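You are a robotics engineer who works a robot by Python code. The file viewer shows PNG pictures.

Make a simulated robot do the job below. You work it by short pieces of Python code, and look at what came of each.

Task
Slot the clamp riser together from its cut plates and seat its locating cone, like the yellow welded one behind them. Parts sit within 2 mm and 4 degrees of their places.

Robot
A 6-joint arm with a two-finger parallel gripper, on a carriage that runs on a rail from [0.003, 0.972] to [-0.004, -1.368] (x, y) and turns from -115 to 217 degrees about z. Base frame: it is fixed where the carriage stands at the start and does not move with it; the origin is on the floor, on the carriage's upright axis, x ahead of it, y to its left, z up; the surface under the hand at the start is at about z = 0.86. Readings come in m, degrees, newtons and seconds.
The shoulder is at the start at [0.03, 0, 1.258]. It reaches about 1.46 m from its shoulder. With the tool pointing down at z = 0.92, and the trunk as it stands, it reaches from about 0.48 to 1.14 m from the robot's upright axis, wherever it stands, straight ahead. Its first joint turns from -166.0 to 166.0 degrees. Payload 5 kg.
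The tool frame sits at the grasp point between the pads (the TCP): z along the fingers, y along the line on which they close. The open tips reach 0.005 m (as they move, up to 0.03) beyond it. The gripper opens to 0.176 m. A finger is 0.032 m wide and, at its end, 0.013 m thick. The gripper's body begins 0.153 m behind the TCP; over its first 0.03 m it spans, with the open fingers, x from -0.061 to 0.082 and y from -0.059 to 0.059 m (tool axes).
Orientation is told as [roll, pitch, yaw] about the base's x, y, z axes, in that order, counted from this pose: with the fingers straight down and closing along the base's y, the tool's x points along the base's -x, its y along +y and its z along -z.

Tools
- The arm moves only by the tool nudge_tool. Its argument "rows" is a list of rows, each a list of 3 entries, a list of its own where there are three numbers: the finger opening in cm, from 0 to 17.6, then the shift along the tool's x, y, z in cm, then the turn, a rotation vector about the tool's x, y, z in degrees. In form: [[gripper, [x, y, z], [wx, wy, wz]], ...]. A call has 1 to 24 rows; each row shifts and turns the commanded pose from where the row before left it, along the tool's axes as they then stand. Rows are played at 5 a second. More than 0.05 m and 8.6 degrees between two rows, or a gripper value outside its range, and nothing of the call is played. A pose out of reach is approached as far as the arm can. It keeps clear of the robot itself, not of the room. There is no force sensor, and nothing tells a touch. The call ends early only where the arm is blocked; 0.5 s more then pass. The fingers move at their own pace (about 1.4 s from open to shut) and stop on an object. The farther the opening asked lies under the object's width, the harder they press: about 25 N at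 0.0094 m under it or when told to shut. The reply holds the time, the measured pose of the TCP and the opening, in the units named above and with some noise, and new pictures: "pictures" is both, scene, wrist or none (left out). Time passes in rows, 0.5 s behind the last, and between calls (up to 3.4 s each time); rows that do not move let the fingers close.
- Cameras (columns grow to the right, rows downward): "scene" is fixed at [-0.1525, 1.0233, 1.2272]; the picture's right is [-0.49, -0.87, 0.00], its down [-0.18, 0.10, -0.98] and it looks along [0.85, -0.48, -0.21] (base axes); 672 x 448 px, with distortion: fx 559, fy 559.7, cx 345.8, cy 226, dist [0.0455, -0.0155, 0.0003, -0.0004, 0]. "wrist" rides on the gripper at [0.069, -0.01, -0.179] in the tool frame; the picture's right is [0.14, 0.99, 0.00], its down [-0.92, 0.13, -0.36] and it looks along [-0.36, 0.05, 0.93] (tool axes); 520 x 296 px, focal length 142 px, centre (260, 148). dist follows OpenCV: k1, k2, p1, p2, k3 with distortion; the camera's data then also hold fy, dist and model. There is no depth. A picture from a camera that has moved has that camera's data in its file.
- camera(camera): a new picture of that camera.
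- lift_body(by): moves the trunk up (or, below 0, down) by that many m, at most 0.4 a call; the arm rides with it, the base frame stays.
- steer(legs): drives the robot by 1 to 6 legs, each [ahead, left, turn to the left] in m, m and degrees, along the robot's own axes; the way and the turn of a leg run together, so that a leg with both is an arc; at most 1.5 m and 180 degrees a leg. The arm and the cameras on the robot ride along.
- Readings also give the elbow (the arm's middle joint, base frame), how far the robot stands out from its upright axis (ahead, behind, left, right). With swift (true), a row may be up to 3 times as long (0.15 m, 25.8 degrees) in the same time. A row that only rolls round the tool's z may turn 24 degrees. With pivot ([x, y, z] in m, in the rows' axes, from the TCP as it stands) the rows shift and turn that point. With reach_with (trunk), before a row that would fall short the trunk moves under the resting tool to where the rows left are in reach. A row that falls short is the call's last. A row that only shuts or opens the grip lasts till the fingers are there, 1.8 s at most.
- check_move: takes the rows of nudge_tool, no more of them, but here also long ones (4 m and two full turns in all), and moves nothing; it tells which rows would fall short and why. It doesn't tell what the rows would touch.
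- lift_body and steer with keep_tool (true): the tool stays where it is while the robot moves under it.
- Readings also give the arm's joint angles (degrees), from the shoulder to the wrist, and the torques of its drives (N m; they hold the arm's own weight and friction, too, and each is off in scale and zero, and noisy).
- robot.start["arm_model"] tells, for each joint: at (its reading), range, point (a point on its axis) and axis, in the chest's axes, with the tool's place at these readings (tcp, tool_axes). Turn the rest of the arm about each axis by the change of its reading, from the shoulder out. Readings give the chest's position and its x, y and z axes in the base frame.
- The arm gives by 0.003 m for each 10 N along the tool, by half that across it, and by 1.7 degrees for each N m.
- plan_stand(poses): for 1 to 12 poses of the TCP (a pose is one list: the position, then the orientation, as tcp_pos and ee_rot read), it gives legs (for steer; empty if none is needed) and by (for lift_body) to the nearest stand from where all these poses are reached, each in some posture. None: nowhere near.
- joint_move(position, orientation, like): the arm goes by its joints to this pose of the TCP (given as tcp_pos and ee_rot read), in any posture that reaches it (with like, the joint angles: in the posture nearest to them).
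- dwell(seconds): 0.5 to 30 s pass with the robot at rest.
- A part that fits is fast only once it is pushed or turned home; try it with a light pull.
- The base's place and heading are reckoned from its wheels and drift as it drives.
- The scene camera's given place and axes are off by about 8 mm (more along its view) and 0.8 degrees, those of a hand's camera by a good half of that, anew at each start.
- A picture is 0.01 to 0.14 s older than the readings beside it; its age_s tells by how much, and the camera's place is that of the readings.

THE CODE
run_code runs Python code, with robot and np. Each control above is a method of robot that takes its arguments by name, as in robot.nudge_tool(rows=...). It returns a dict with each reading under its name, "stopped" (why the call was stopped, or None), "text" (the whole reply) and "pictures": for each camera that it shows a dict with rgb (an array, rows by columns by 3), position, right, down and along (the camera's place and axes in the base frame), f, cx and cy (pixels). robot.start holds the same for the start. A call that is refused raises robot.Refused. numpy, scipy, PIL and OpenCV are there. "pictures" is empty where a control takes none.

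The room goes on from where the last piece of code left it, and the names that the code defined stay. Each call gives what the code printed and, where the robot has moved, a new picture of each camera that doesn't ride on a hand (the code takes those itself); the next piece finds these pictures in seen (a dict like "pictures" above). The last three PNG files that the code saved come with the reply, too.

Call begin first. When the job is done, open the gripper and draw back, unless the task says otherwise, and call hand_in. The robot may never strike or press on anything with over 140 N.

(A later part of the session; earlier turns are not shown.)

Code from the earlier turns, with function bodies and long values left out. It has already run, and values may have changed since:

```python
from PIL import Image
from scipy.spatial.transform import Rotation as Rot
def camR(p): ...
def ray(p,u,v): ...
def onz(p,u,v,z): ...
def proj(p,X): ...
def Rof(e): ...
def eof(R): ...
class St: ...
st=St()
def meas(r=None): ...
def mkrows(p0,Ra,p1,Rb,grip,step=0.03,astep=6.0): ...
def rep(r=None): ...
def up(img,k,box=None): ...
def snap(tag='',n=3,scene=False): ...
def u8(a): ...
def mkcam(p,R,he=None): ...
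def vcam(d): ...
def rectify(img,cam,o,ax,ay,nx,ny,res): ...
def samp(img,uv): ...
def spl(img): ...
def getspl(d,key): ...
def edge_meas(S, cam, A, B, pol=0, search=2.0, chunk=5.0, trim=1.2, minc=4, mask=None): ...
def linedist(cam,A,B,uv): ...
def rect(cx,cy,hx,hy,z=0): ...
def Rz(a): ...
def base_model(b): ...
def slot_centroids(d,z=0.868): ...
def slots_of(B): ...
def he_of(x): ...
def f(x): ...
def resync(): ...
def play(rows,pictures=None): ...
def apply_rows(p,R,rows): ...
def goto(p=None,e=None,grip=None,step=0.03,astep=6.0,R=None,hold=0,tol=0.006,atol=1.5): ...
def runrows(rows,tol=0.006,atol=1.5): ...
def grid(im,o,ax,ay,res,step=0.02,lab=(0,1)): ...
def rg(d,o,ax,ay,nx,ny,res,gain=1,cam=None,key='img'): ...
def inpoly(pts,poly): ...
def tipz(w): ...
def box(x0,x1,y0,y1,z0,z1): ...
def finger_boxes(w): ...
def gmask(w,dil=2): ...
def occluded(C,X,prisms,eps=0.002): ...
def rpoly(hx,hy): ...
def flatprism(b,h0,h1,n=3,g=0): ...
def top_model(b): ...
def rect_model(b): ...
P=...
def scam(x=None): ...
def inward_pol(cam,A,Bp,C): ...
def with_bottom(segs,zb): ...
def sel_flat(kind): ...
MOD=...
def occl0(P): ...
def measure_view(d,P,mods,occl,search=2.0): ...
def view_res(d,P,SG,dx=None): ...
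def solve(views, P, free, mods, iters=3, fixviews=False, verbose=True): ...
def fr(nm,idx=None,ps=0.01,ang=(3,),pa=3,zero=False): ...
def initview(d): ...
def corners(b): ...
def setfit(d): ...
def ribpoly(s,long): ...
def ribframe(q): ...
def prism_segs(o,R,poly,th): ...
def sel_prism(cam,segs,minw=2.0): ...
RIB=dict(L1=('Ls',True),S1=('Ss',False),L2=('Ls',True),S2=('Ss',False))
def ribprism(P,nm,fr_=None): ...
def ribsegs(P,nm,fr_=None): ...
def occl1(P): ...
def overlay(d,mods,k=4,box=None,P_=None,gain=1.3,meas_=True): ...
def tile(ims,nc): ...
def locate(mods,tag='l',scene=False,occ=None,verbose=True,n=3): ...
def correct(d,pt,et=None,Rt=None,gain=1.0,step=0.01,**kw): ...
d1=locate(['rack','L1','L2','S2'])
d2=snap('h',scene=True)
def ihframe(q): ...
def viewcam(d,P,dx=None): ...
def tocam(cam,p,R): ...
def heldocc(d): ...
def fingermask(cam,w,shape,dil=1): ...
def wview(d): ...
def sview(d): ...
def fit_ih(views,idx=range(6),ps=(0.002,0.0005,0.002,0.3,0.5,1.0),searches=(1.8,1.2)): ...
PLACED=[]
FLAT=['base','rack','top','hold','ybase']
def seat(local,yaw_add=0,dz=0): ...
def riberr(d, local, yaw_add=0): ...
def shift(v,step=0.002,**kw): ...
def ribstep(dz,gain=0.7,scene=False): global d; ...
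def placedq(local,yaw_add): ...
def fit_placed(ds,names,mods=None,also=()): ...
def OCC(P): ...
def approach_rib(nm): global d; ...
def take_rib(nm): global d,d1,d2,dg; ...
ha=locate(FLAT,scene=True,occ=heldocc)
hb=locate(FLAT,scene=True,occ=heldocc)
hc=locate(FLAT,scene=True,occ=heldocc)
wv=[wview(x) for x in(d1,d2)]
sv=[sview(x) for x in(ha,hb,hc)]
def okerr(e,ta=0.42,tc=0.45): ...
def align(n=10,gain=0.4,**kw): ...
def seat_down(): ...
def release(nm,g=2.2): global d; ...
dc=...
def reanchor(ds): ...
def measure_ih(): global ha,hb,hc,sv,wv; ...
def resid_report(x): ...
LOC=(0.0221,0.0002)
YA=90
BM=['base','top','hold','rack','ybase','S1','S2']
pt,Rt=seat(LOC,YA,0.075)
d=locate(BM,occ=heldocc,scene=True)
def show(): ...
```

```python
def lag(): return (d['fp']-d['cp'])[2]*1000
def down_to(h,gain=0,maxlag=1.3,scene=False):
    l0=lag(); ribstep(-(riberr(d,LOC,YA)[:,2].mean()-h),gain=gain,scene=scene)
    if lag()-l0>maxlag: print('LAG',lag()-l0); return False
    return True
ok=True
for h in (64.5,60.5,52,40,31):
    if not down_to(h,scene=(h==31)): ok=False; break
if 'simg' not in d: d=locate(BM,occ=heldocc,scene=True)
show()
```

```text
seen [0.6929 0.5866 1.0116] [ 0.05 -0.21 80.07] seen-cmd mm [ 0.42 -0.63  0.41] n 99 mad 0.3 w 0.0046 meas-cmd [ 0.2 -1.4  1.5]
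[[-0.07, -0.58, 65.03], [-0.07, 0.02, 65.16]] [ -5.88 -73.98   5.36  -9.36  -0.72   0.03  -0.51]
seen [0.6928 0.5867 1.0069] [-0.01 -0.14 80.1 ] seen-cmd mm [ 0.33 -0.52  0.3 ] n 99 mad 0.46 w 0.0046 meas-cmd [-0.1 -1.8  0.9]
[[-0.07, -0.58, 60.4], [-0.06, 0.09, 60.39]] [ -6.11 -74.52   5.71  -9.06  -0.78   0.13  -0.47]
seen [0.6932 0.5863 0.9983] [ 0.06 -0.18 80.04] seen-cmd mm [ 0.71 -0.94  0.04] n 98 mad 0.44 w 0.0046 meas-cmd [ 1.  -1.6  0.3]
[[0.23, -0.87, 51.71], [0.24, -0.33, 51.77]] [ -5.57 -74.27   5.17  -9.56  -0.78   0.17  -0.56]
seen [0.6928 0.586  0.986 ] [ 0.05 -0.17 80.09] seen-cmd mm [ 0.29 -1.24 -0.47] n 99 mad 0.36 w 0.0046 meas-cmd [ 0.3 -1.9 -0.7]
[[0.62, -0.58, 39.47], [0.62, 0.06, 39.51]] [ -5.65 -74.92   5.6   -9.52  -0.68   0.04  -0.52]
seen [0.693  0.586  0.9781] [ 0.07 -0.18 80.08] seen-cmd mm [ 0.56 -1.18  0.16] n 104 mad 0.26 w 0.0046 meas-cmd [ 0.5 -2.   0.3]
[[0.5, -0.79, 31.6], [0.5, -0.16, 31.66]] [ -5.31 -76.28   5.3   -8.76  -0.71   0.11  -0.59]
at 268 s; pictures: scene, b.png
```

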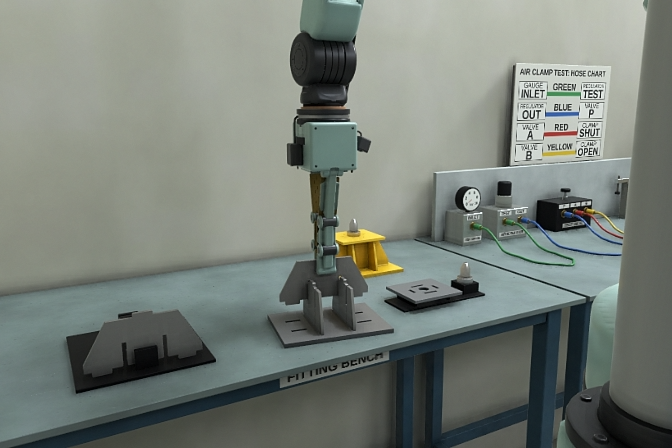

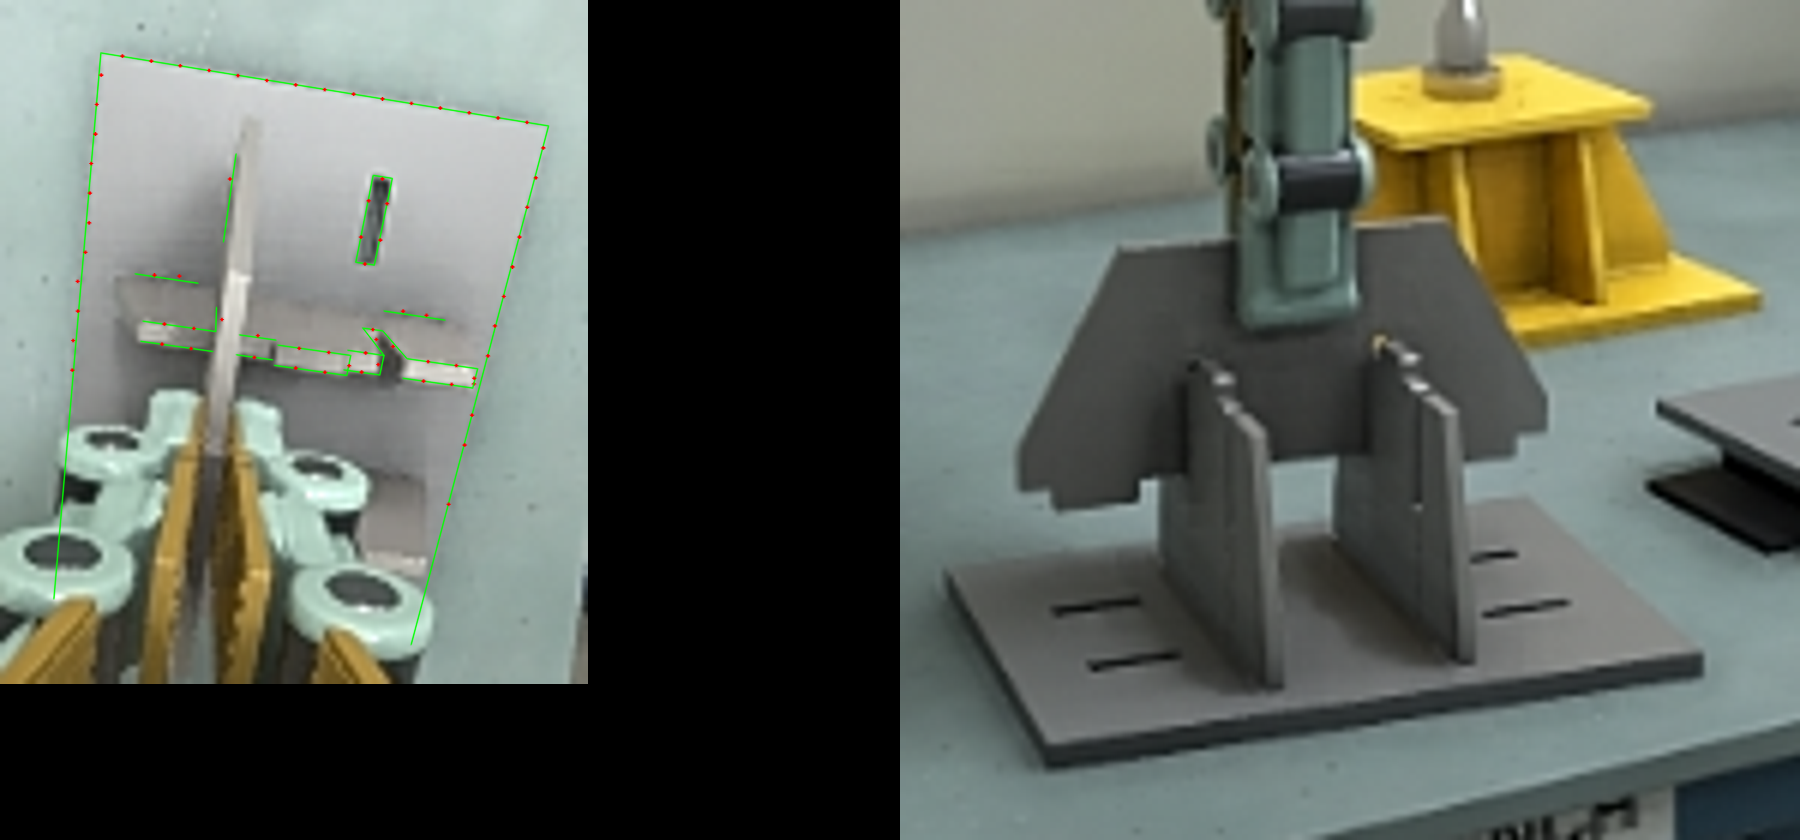

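```python
def okerr(e,ta=0.35,tc=0.3): return np.abs(e[:,0]).max()<ta and abs(e[:,1].mean())<tc
def yawfix(gain=0.6):
    e=riberr(d,LOC,YA); s=P[RIB[st.held][0]]
    pt,Rt=seat(LOC,YA,0); a=np.degrees(Rot.from_matrix(Rt@d['fR'].T).as_rotvec()); print('rot err',a.round(2))
    goto(R=Rz(a[2]*gain)@st.R)
yawfix(0.5)
ok=align(); print(ok)
if ok:
    for h in (29.5,25.5,18,9,2):
        if not down_to(h,scene=(h==2)): ok=False; break
if 'simg' not in d: d=locate(BM,occ=heldocc,scene=True)
show()
```

```text
rot err [-0.05 -0.12 -0.31]
seen [0.6928 0.5862 0.9779] [ 0.08 -0.2  80.07] seen-cmd mm [ 0.43 -1.23 -0.09] n 101 mad 0.33 w 0.0046 meas-cmd [ 1.3 -0.9  0.8]
[[0.35, -0.46, 31.33], [0.35, 0.14, 31.43]] [ -5.67 -75.83   5.45  -9.39  -0.75   0.13  -0.55]
True
seen [0.6929 0.5863 0.9756] [ 0.07 -0.19 80.09] seen-cmd mm [ 0.56 -1.16 -0.5 ] n 105 mad 0.4 w 0.0046 meas-cmd [ 0.2 -1.7 -0.9]
[[0.27, -0.61, 29.05], [0.27, 0.03, 29.13]] [ -5.25 -75.63   5.42  -8.88  -0.71   0.24  -0.5 ]
seen [0.6924 0.5868 0.9718] [ 0.06 -0.18 80.09] seen-cmd mm [ 0.04 -0.64 -0.71] n 102 mad 0.35 w 0.0046 meas-cmd [-0.  -0.4 -0.7]
[[-0.15, -0.02, 25.25], [-0.15, 0.62, 25.32]] [ -5.84 -76.52   5.5   -8.87  -0.75   0.15  -0.56]
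seen [0.6931 0.5867 0.9651] [ 0.06 -0.17 80.08] seen-cmd mm [ 0.75 -0.8  -0.1 ] n 107 mad 0.36 w 0.0046 meas-cmd [ 0.5 -0.9  0.3]
[[-0.1, -0.74, 18.59], [-0.09, -0.11, 18.63]] [ -5.6  -76.21   5.42  -8.82  -0.74   0.17  -0.53]
seen [0.6927 0.587  0.9556] [ 0.06 -0.2  80.05] seen-cmd mm [ 0.38 -0.44  0.01] n 104 mad 0.32 w 0.0046 meas-cmd [ 0.7 -0.7  0.6]
[[-0.43, -0.29, 9.06], [-0.43, 0.28, 9.16]] [ -5.6  -76.84   5.09  -7.81  -0.68   0.16  -0.55]
seen [0.6927 0.587  0.9483] [ 0.04 -0.19 80.09] seen-cmd mm [ 0.39 -0.5  -0.21] n 103 mad 0.43 w 0.0046 meas-cmd [ 0.2 -0.9 -0.6]
[[-0.37, -0.36, 1.74], [-0.36, 0.27, 1.83]] [ -5.46 -77.37   5.37  -7.92  -0.8    0.02  -0.47]
at 276 s; pictures: scene, b.png
```

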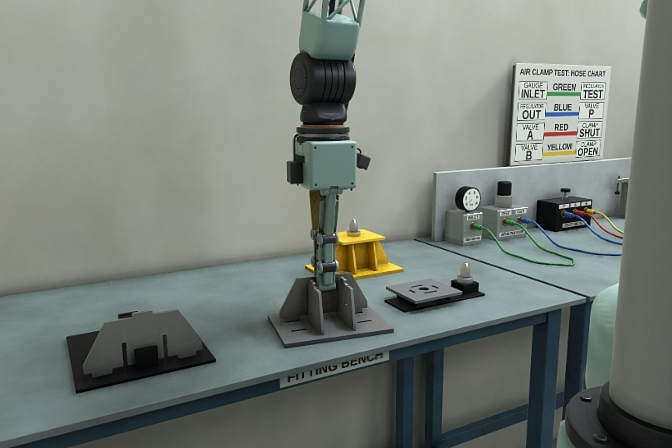

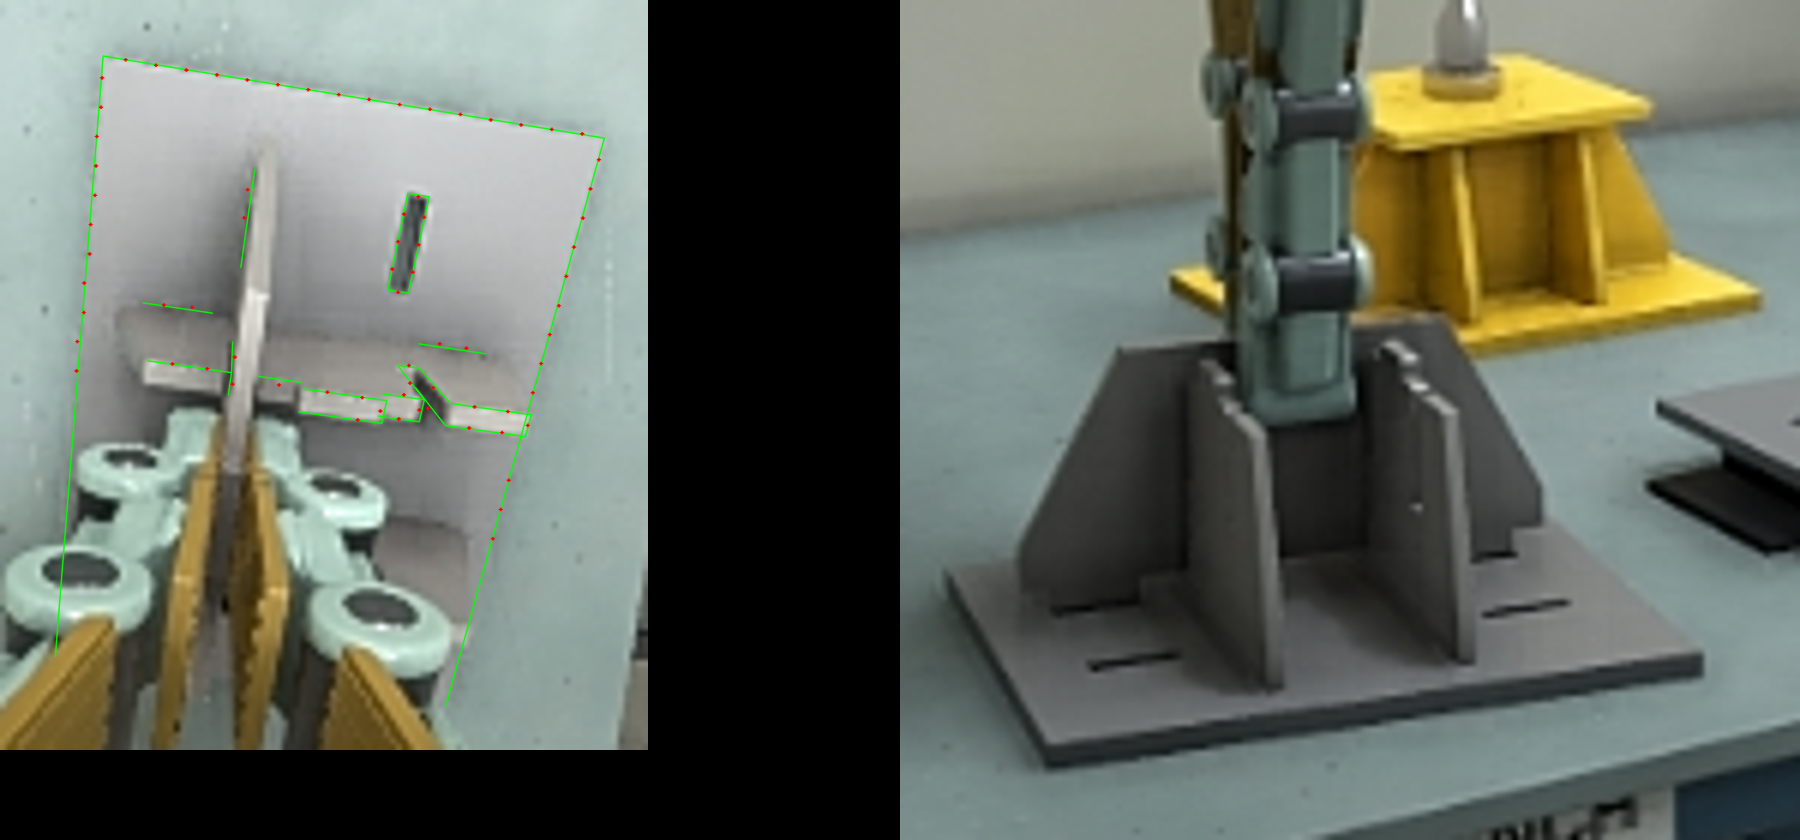

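```python
LOC=(0.022,0.0001)
def okerr(e,ta=0.35,tc=0.5): return np.abs(e[:,0]).max()<ta and np.abs(e[:,1]).max()<tc
ok=align(); print(ok)
if ok: print(down_to(-2.0,scene=True)); show()
```

```text
seen [0.6927 0.587  0.9483] [ 0.04 -0.19 80.08] seen-cmd mm [ 0.45 -0.32 -0.18] n 102 mad 0.42 w 0.0046 meas-cmd [ 0.3 -0.7 -0.6]
[[-0.46, -0.42, 1.77], [-0.46, 0.19, 1.86]] [ -5.59 -76.76   5.67  -7.89  -0.65   0.03  -0.48]
seen [0.6927 0.587  0.9483] [ 0.03 -0.19 80.1 ] seen-cmd mm [ 0.51 -0.07 -0.23] n 102 mad 0.31 w 0.0046 meas-cmd [ 0.3 -0.5 -0.6]
[[-0.53, -0.42, 1.72], [-0.53, 0.24, 1.8]] [ -4.99 -77.16   6.1   -8.37  -0.94  -0.03  -0.36]
seen [0.6924 0.5862 0.9483] [ 0.09 -0.25 80.05] seen-cmd mm [ 0.32 -0.66 -0.18] n 100 mad 0.34 w 0.0046 meas-cmd [-1.  -0.6  1. ]
[[0.21, -0.18, 1.7], [0.21, 0.38, 1.91]] [ -5.64 -77.71   5.38  -8.11  -0.73  -0.05  -0.61]
True
seen [0.6926 0.5863 0.9451] [ 0.07 -0.25 80.07] seen-cmd mm [ 0.48 -0.64  0.41] n 103 mad 0.35 w 0.0046 meas-cmd [ 0.6 -1.2 -0.5]
[[0.16, -0.39, -1.51], [0.16, 0.22, -1.3]] [ -5.17 -77.84   5.32  -7.72  -0.75   0.04  -0.54]
True
at 280 s; pictures: scene, b.png
```

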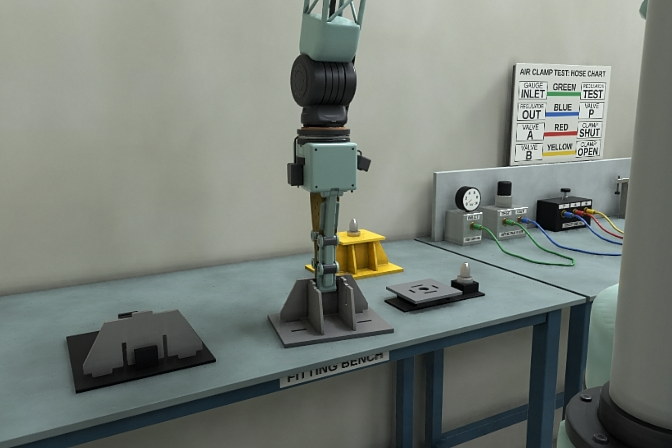

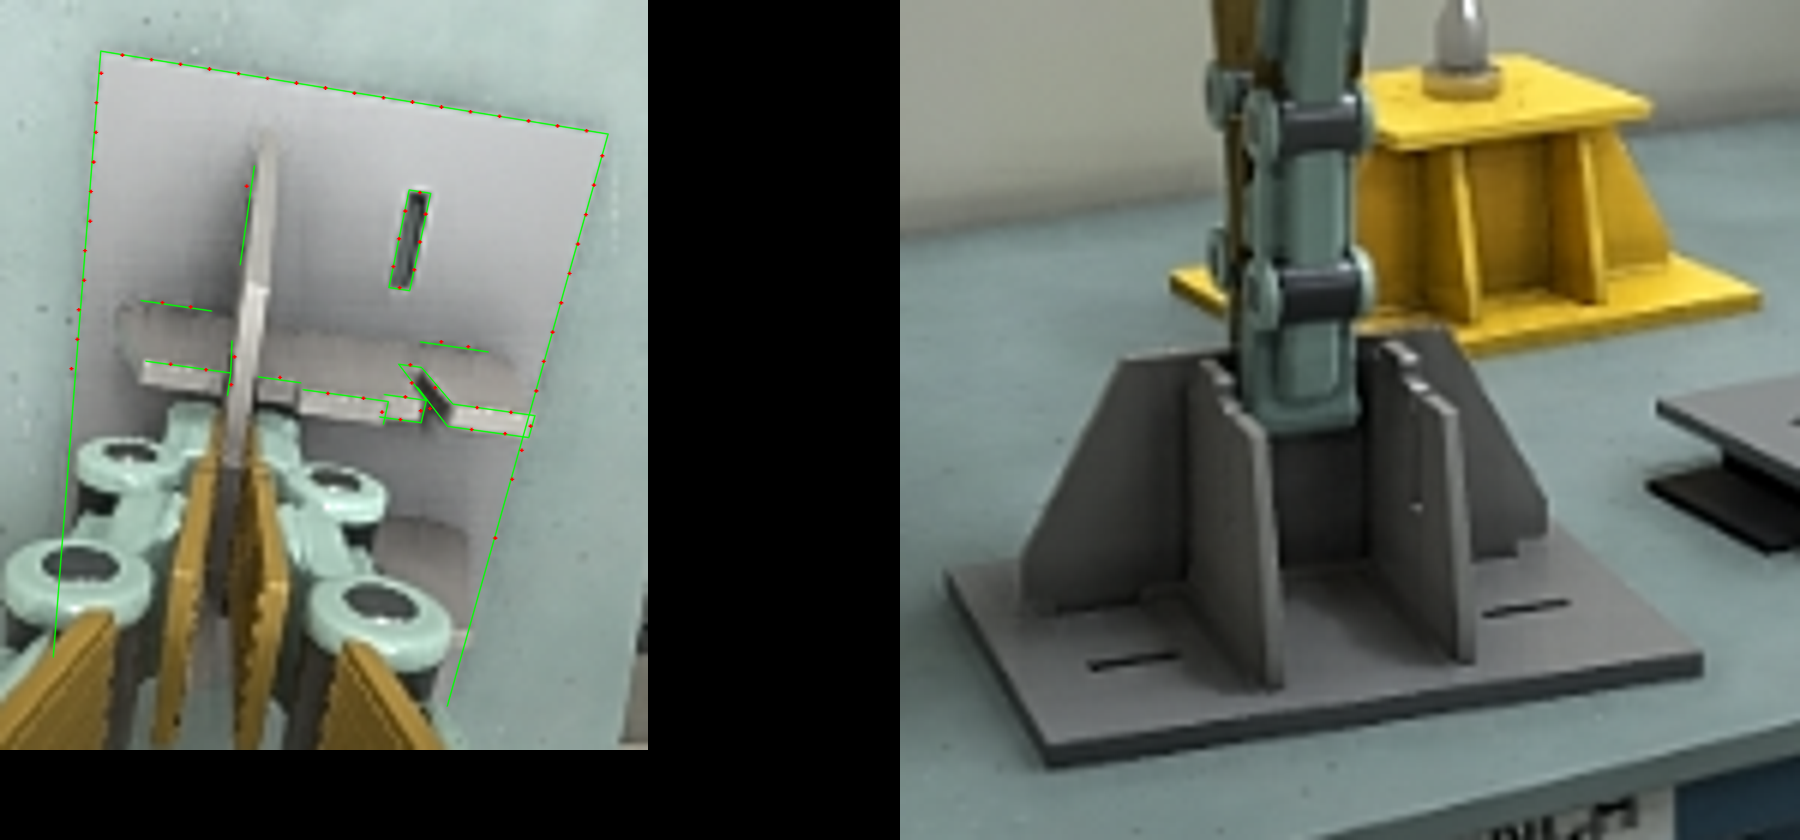

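```python
if seat_down():
    release('L2',g=1.8)
    goto([0.675,0.60,1.0],[0,0,79.8],step=0.02); goto(grip=12); da=locate(BM,scene=True)
    goto([0.68,0.665,0.99]); dd=locate(BM)
    goto([0.66,0.62,1.0],[0,0,35]); db=locate(BM)
    vs=fit_placed([da,db,dd],['S1','S2','L2'],mods=['base','top','hold','rack','ybase'])
    tile([overlay(v,['base']+PLACED,5) for v in vs],2).save('c.png')
```

```text
seen [0.6925 0.5864 0.9409] [ 0.06 -0.2  80.08] seen-cmd mm [ 0.44 -0.53 -0.49] n 101 mad 0.35 w 0.0046 meas-cmd [ 0.5 -1.7 -1.4]
[[0.13, -0.34, -5.66], [0.13, 0.27, -5.56]] [ -6.17 -77.7    5.76  -8.42  -0.85   0.06  -0.57]
seen [0.6925 0.5864 0.9409] [ 0.05 -0.2  80.07] seen-cmd mm [ 0.44 -0.53  0.41] n 101 mad 0.39 w 0.0046 meas-cmd [ 0.5 -1.7 -0.5]
[[0.13, -0.34, -5.65], [0.13, 0.27, -5.54]] [ -5.67 -77.56   5.27  -8.1   -0.75  -0.13  -0.52]
seen [0.6925 0.5863 0.94  ] [-0.01 -0.18 80.1 ] seen-cmd mm [ 0.46 -0.57  0.53] n 115 mad 0.39 w 0.0046 meas-cmd [0.2 0.1 2. ]
[[0.2, -0.48, -6.51], [0.2, 0.17, -6.45]] [ -5.46 -76.22   5.64  -7.24  -1.13   0.11  -0.16]
seen [0.6927 0.5865 0.9401] [ 0.04 -0.25 79.65] seen-cmd mm [ 0.61 -0.39 -0.11] n 115 mad 0.43 w 0.018 meas-cmd [0.3 0.2 1.3]
seen [0.6754 0.5995 1.    ] [ 0.06  0.2  79.59] seen-cmd mm [ 0.44 -0.5  -0.03] n 174 mad 0.41 w 0.1197 meas-cmd [ 0.7 -0.5 -0.6]
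seen [0.6809 0.6647 0.9901] [ 0.07  0.22 79.62] seen-cmd mm [ 0.9  -0.34  0.08] n 186 mad 0.44 w 0.1197 meas-cmd [ 0.5 -1.5 -0.6]
seen [0.6602 0.6196 0.9996] [-0.08 -0.22 35.05] seen-cmd mm [ 0.15 -0.36 -0.36] n 204 mad 0.25 w 0.1197 meas-cmd [-1.5  0.3 -0.1]
S1 foot [  0.28 -27.88   0.51] top [  0.28 -27.85  70.51] yaw -89.95 lean -0.03
S2 foot [ 0.38 27.83  0.68] top [ 0.38 28.1  70.68] yaw -89.96 lean -0.22
L2 foot [22.51 -0.17 -0.02] top [22.21 -0.18 69.98] yaw 0.21 lean -0.24
at 294 s; pictures: scene, b.png, c.png
```

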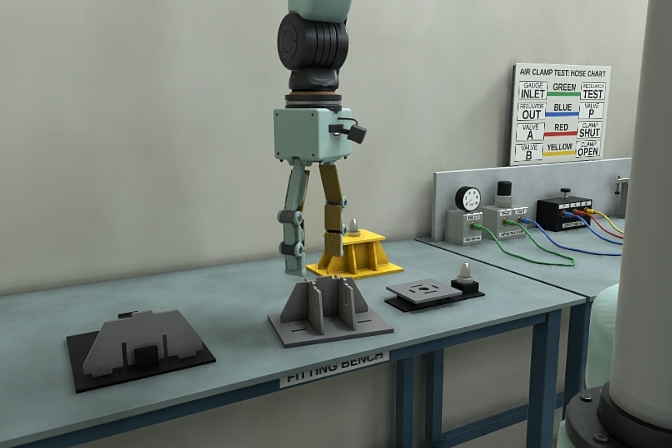

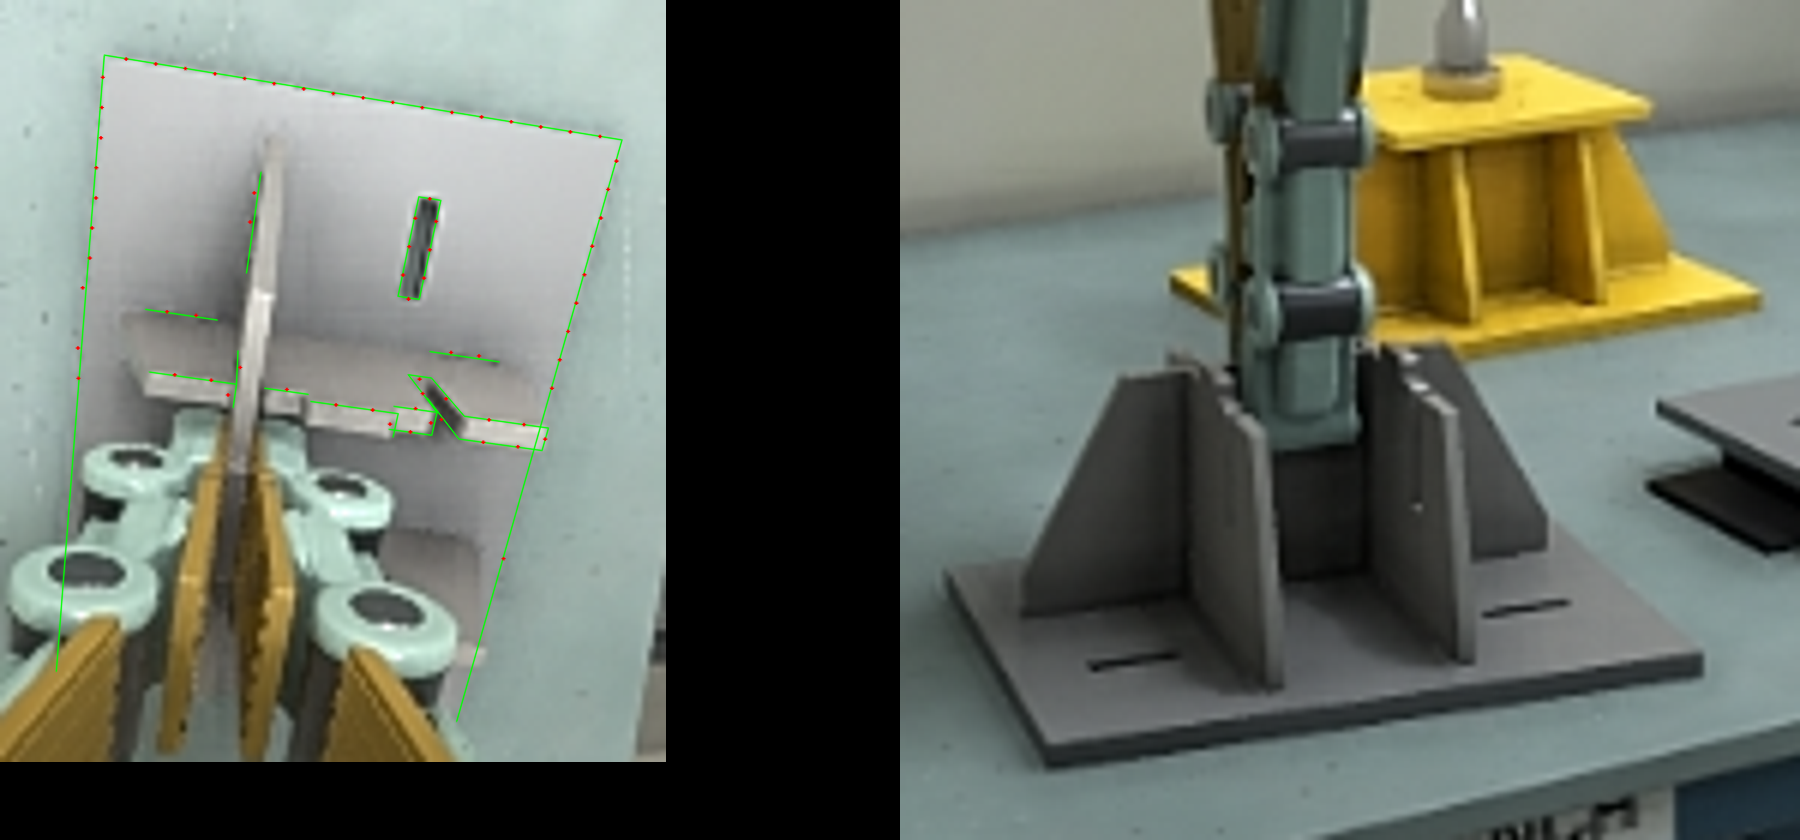

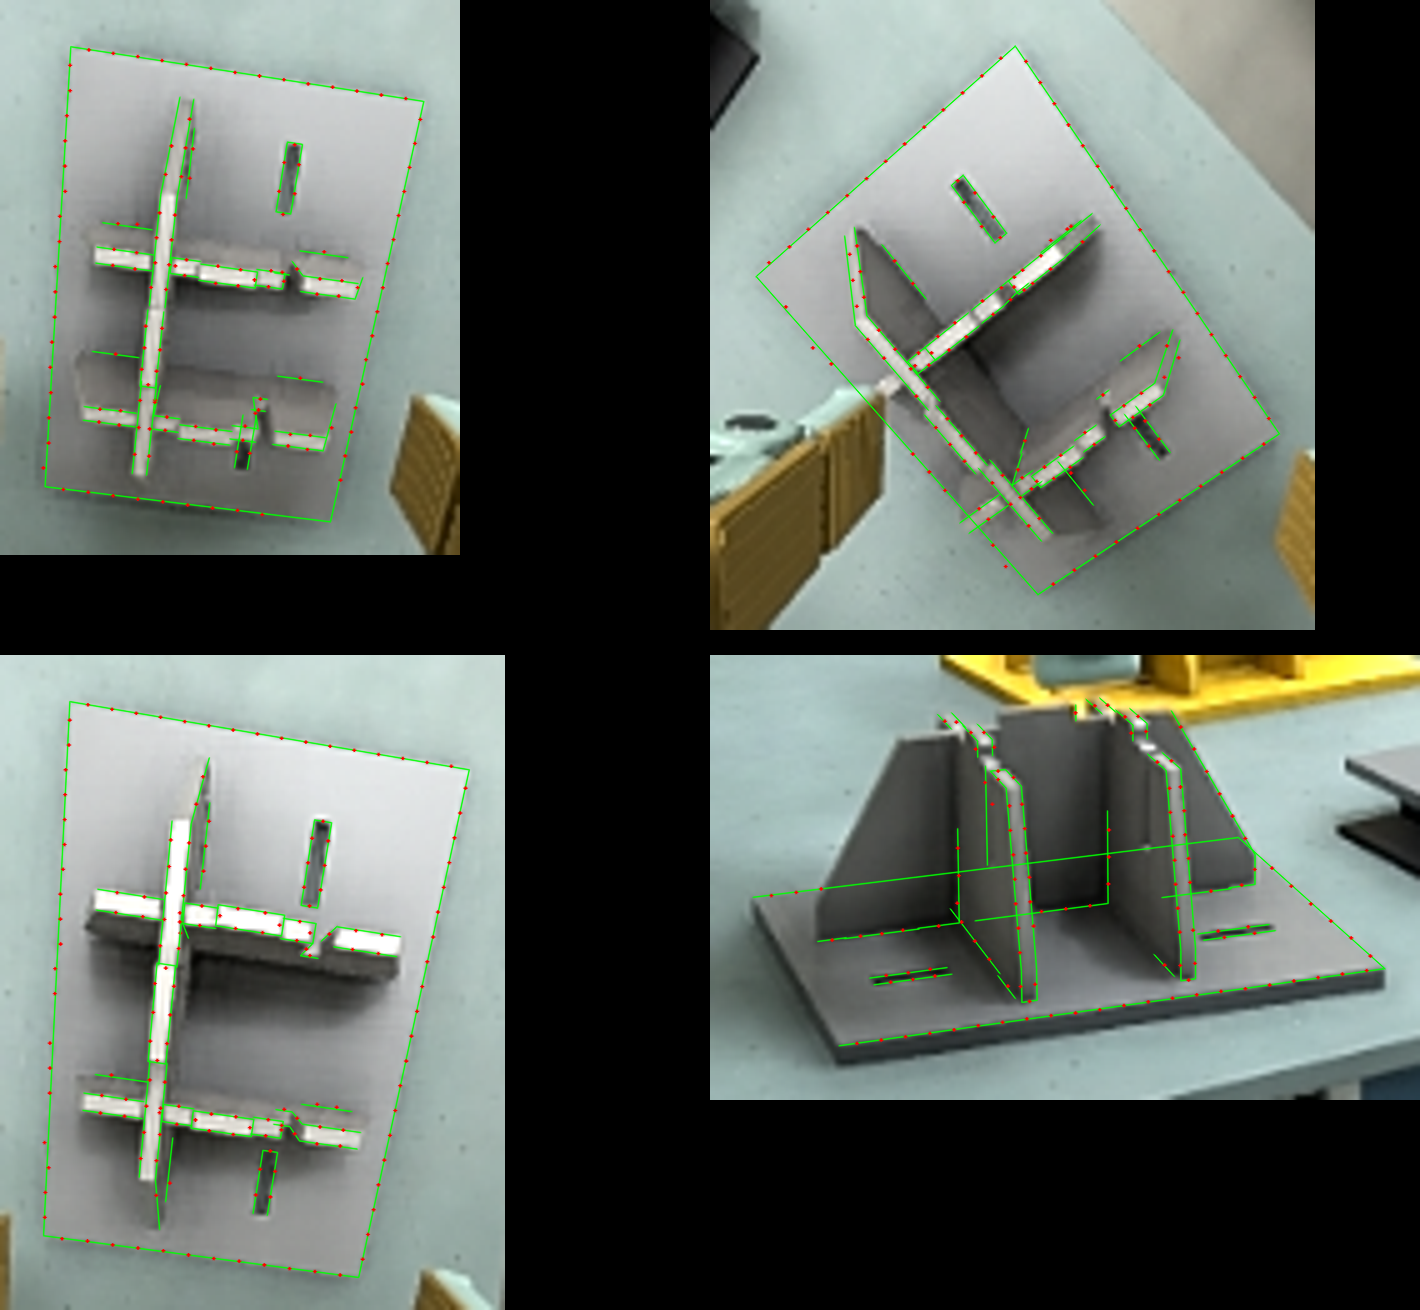

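```python
reanchor([d,da,db,dd])
approach_rib('L1')
```

```text
reanchor [ 0.54 -0.46 -0.13] [-0.02  0.02 -0.13]
seen [0.6544 0.8997 0.9843] [-0.09  0.29 89.95] seen-cmd mm [-1.7  -0.52 -0.74] n 90 mad 0.25 w 0.0235 meas-cmd [-2.4 -1.7  0.2]
seen [0.6564 0.8994 0.9596] [ 0.27 -0.28 89.91] seen-cmd mm [-1.34 -1.32 -1.16] n 95 mad 0.18 w 0.0235 meas-cmd [-1.6 -1.9 -0. ]
seen [0.6554 0.9011 0.9455] [ 0.07 -0.23 89.96] seen-cmd mm [-1.96 -0.42 -0.68] n 98 mad 0.19 w 0.0235 meas-cmd [-2.1  1.  -0.2]
at 302 s; pictures: scene, pick.png
```

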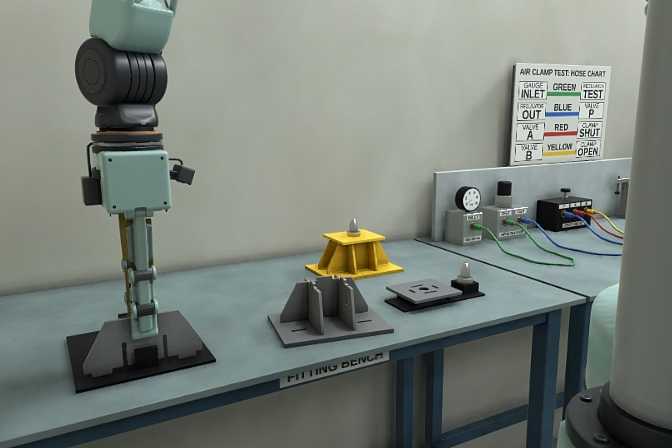

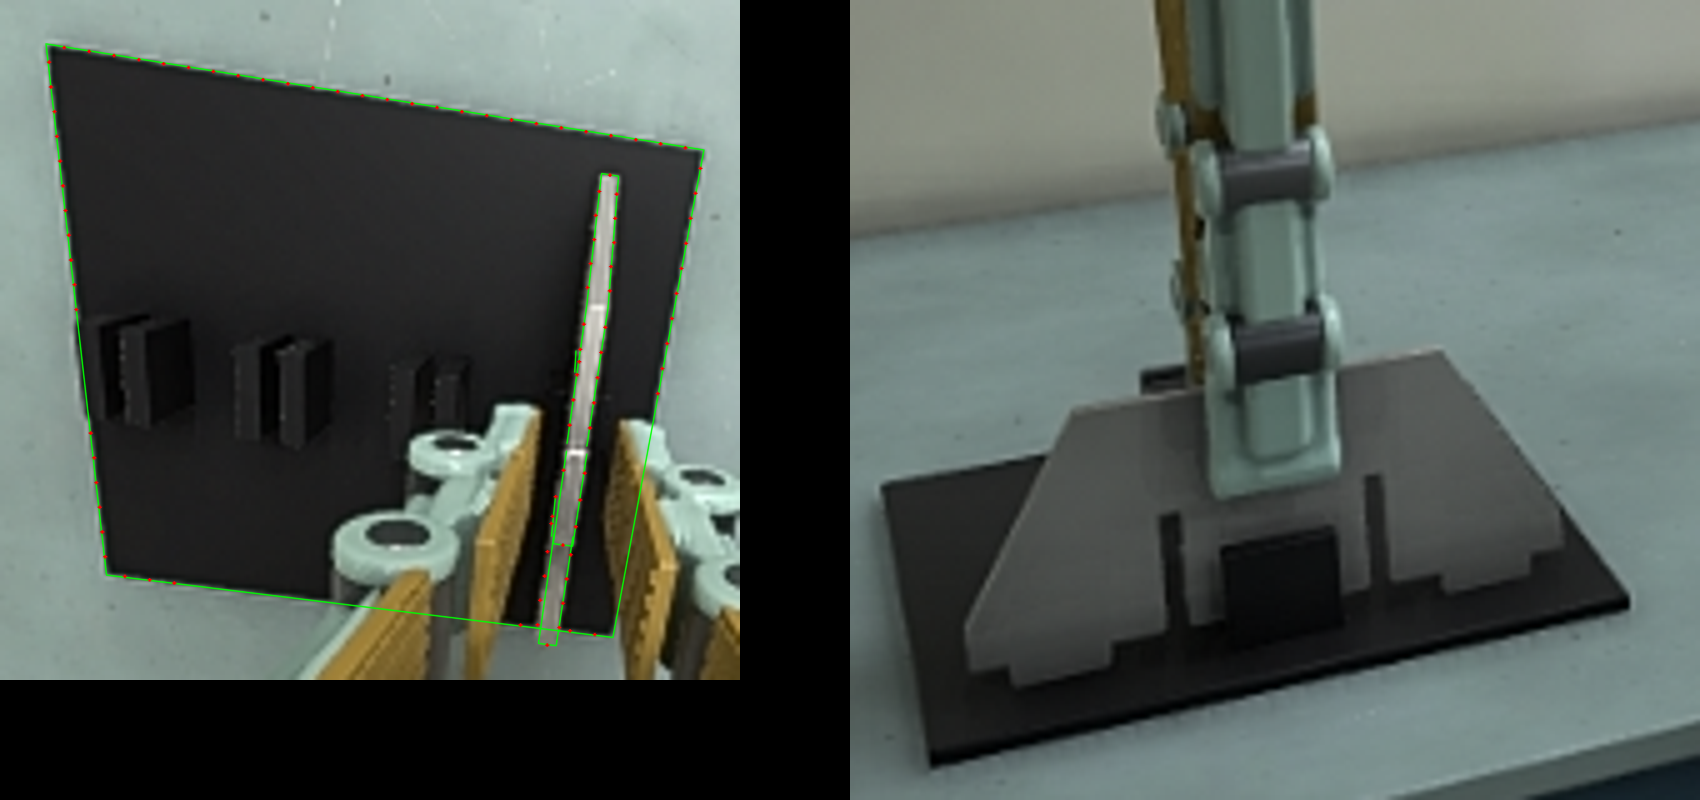

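```python
shift([0.5,-0.5,0])
take_rib('L1')
measure_ih()
```

```text
seen [0.6563 0.9002 0.9454] [ 0.14 -0.25 89.93] seen-cmd mm [-1.55 -0.87 -0.75] n 58 mad 0.13 w 0.0048 meas-cmd [-2.  -2.7 -0.7]
expected in hand [ 0.2667  0.1129 72.8362]
seen [0.6562 0.9002 0.9574] [ 0.12 -0.21 89.95] seen-cmd mm [-1.71 -0.89 -0.79] n 56 mad 0.13 w 0.0048 meas-cmd [-1.4 -1.8 -0.2]
seen [0.6392 0.6988 1.039 ] [ 0.03 -0.04 70.21] seen-cmd mm [-0.85 -1.19 -0.95] n 166 mad 0.55 w 0.0048 meas-cmd [-0.9 -1.2 -0.6]
seen [0.6494 0.6794 1.039 ] [  0.23   0.19 -22.46] seen-cmd mm [-0.6  -0.58 -1.  ] n 124 mad 0.19 w 0.0048 meas-cmd [-1.6 -0.6 -0.1]
seen [0.6599 0.6392 1.0396] [-0.02  0.08 29.93] seen-cmd mm [-0.05 -0.82 -0.39] n 150 mad 0.26 w 0.0048 meas-cmd [-0.7 -1.3 -0.3]
ih [-0.02  0.11 72.02  0.01 -0.17  0.28] sd [0.27 0.23 1.76 0.11 0.18 0.92] [23, 23]
ih [ 0.15 -0.12 72.72  0.25  0.2   0.37] sd [0.06 0.1  0.07 0.07 0.22 0.09] [56, 31, 36]
ih [ 0.13 -0.06 72.71  0.17 -0.07  0.35] sd [0.06 0.09 0.07 0.06 0.09 0.09] [23, 23, 56, 31, 36]
at 319 s; pictures: scene, ih.png
```

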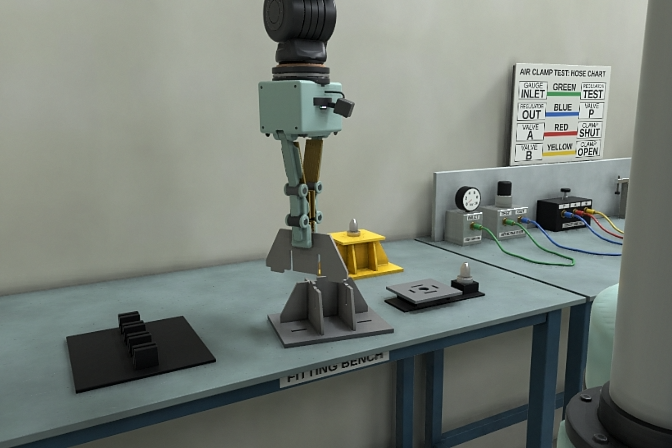

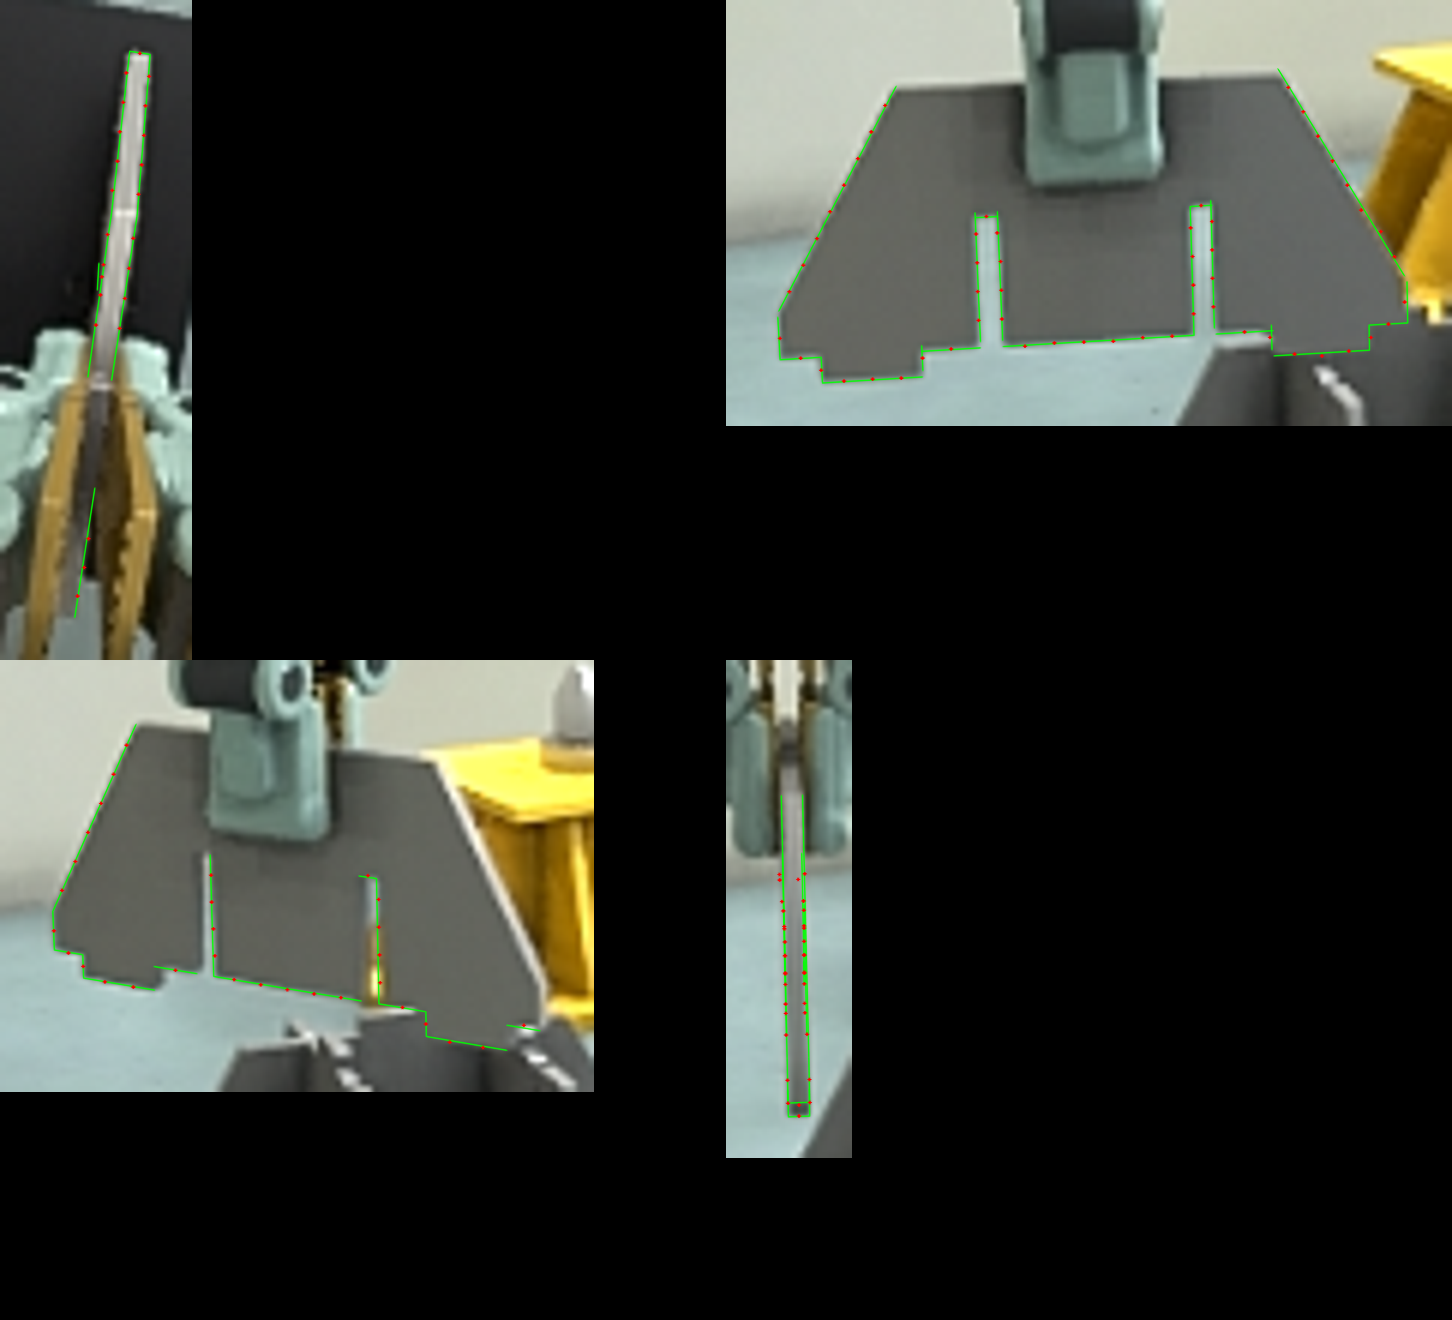

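```python
P['ih']=np.array([0.00014,-0.00002,0.0727,0.05,-0.05,0.28])
LOC=(-0.0218,0.0001); YA=90
BM=['base','top','hold','rack','ybase','S1','S2','L2']
pt,Rt=seat(LOC,YA,0.10); goto(pt,R=Rt,step=0.015)
d=locate(BM,occ=heldocc); print(riberr(d,LOC,YA).round(2).tolist())
pt,Rt=seat(LOC,YA,0.075); correct(d,pt,Rt=Rt,step=0.005,gain=0.999)
d=locate(BM,occ=heldocc); print(riberr(d,LOC,YA).round(2).tolist())
def okerr(e,ta=0.35,tc=0.35): return np.abs(e[:,0]).max()<ta and abs(e[:,1].mean())<tc
ok=align(); print(ok)
if ok:
    for h in (64.5,60.5,52,40,31):
        if not down_to(h,scene=(h==31)): ok=False; break
if 'simg' not in d: d=locate(BM,occ=heldocc,scene=True)
show()
```

```text
seen [0.6493 0.5941 1.0388] [-0.19 -0.05 80.05] seen-cmd mm [ 0.04 -0.94 -1.32] n 114 mad 0.34 w 0.0048 meas-cmd [-0.7 -0.5 -0.3]
[[1.23, -0.6, 91.93], [1.24, -0.2, 91.46]]
seen [0.6492 0.5949 1.0162] [ 0.3  -0.22 80.03] seen-cmd mm [-0.06 -1.   -0.25] n 118 mad 0.41 w 0.0048 meas-cmd [-0.7 -0.9  0.4]
[[0.16, 0.39, 69.18], [0.16, 0.75, 69.06]]
seen [0.6492 0.5949 1.0163] [ 0.29 -0.22 80.04] seen-cmd mm [-0.25 -1.02 -0.22] n 116 mad 0.36 w 0.0048 meas-cmd [-1.  -1.   0.4]
[[0.15, 0.34, 69.21], [0.15, 0.71, 69.09]] [ -5.39 -70.77   5.97  -9.28  -0.77   0.14  -0.42]
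seen [0.6492 0.5949 1.0162] [ 0.3  -0.22 80.04] seen-cmd mm [-0.46 -1.05 -0.23] n 118 mad 0.37 w 0.0048 meas-cmd [-1.2 -1.   0.4]
[[0.15, 0.34, 69.19], [0.15, 0.71, 69.08]] [ -5.69 -70.73   5.84  -8.99  -0.77   0.24  -0.53]
seen [0.6501 0.5944 1.0158] [ 0.28 -0.25 80.02] seen-cmd mm [ 0.26 -1.61 -0.69] n 117 mad 0.33 w 0.0048 meas-cmd [ 0.  -2.4  0.4]
[[0.48, -0.69, 68.71], [0.48, -0.35, 68.64]] [ -5.42 -70.18   5.54  -8.69  -0.91   0.11  -0.49]
seen [0.6502 0.5944 1.0158] [ 0.28 -0.25 80.02] seen-cmd mm [ 0.45 -1.84 -0.7 ] n 117 mad 0.33 w 0.0048 meas-cmd [ 0.2 -2.6  0.4]
[[0.48, -0.71, 68.71], [0.48, -0.37, 68.64]] [ -5.82 -70.24   5.95  -9.28  -0.71  -0.04  -0.56]
seen [0.6498 0.5957 1.0157] [ 0.29 -0.26 80.04] seen-cmd mm [ 0.28 -0.73 -0.8 ] n 120 mad 0.39 w 0.0048 meas-cmd [ 0.7 -1.  -1.1]
[[-0.78, -0.13, 68.59], [-0.78, 0.24, 68.54]] [ -6.01 -70.43   5.61  -8.61  -0.87   0.09  -0.52]
seen [0.6498 0.5958 1.0157] [ 0.28 -0.25 80.05] seen-cmd mm [ 0.31 -0.4  -0.78] n 120 mad 0.35 w 0.0048 meas-cmd [ 0.7 -0.7 -1.1]
[[-0.79, -0.15, 68.63], [-0.79, 0.26, 68.56]] [ -5.37 -69.85   5.73  -8.75  -0.75   0.09  -0.58]
seen [0.6497 0.5948 1.0163] [ 0.31 -0.23 80.04] seen-cmd mm [ 0.21 -1.01 -0.21] n 121 mad 0.38 w 0.0048 meas-cmd [ 0.  -0.8 -1.3]
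[[0.17, -0.14, 69.21], [0.17, 0.25, 69.11]] [ -4.82 -70.17   5.77  -8.93  -0.74   0.3   -0.56]
True
seen [0.6495 0.5949 1.0111] [ 0.24 -0.24 80.06] seen-cmd mm [ 0.04 -0.98 -0.69] n 116 mad 0.33 w 0.0048 meas-cmd [ 0.4 -2.  -0.3]
[[0.16, -0.08, 64.06], [0.16, 0.34, 63.97]] [ -6.12 -70.22   5.34  -8.8   -0.74   0.17  -0.49]
seen [0.65   0.595  1.0077] [ 0.24 -0.2  80.  ] seen-cmd mm [ 0.55 -0.84 -0.62] n 113 mad 0.35 w 0.0048 meas-cmd [ 1.2 -1.2 -0.8]
[[-0.01, -0.5, 60.66], [-0.01, -0.21, 60.49]] [ -5.23 -70.26   5.64  -9.26  -0.7    0.17  -0.51]
seen [0.6498 0.595  0.9991] [ 0.29 -0.27 79.99] seen-cmd mm [ 0.33 -0.79 -0.65] n 119 mad 0.29 w 0.0048 meas-cmd [ 0.3 -2.3 -0.8]
[[-0.12, -0.19, 51.98], [-0.12, 0.09, 51.96]] [ -5.94 -71.48   5.81  -8.13  -0.75   0.14  -0.48]
seen [0.6496 0.5953 0.987 ] [ 0.27 -0.26 80.02] seen-cmd mm [ 0.13 -0.55 -0.74] n 118 mad 0.3 w 0.0048 meas-cmd [-0.4 -0.1 -0.7]
[[-0.31, -0.01, 39.93], [-0.31, 0.32, 39.88]] [ -5.51 -71.63   5.4   -8.13  -0.76   0.19  -0.61]
seen [0.6497 0.5952 0.9785] [ 0.3  -0.35 80.05] seen-cmd mm [ 0.24 -0.65 -0.32] n 115 mad 0.3 w 0.0048 meas-cmd [-0.4 -1.2 -0.7]
[[-0.35, -0.13, 31.35], [-0.35, 0.27, 31.49]] [ -5.81 -71.92   5.97  -8.13  -0.77   0.23  -0.51]
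at 338 s; pictures: scene, b.png
```

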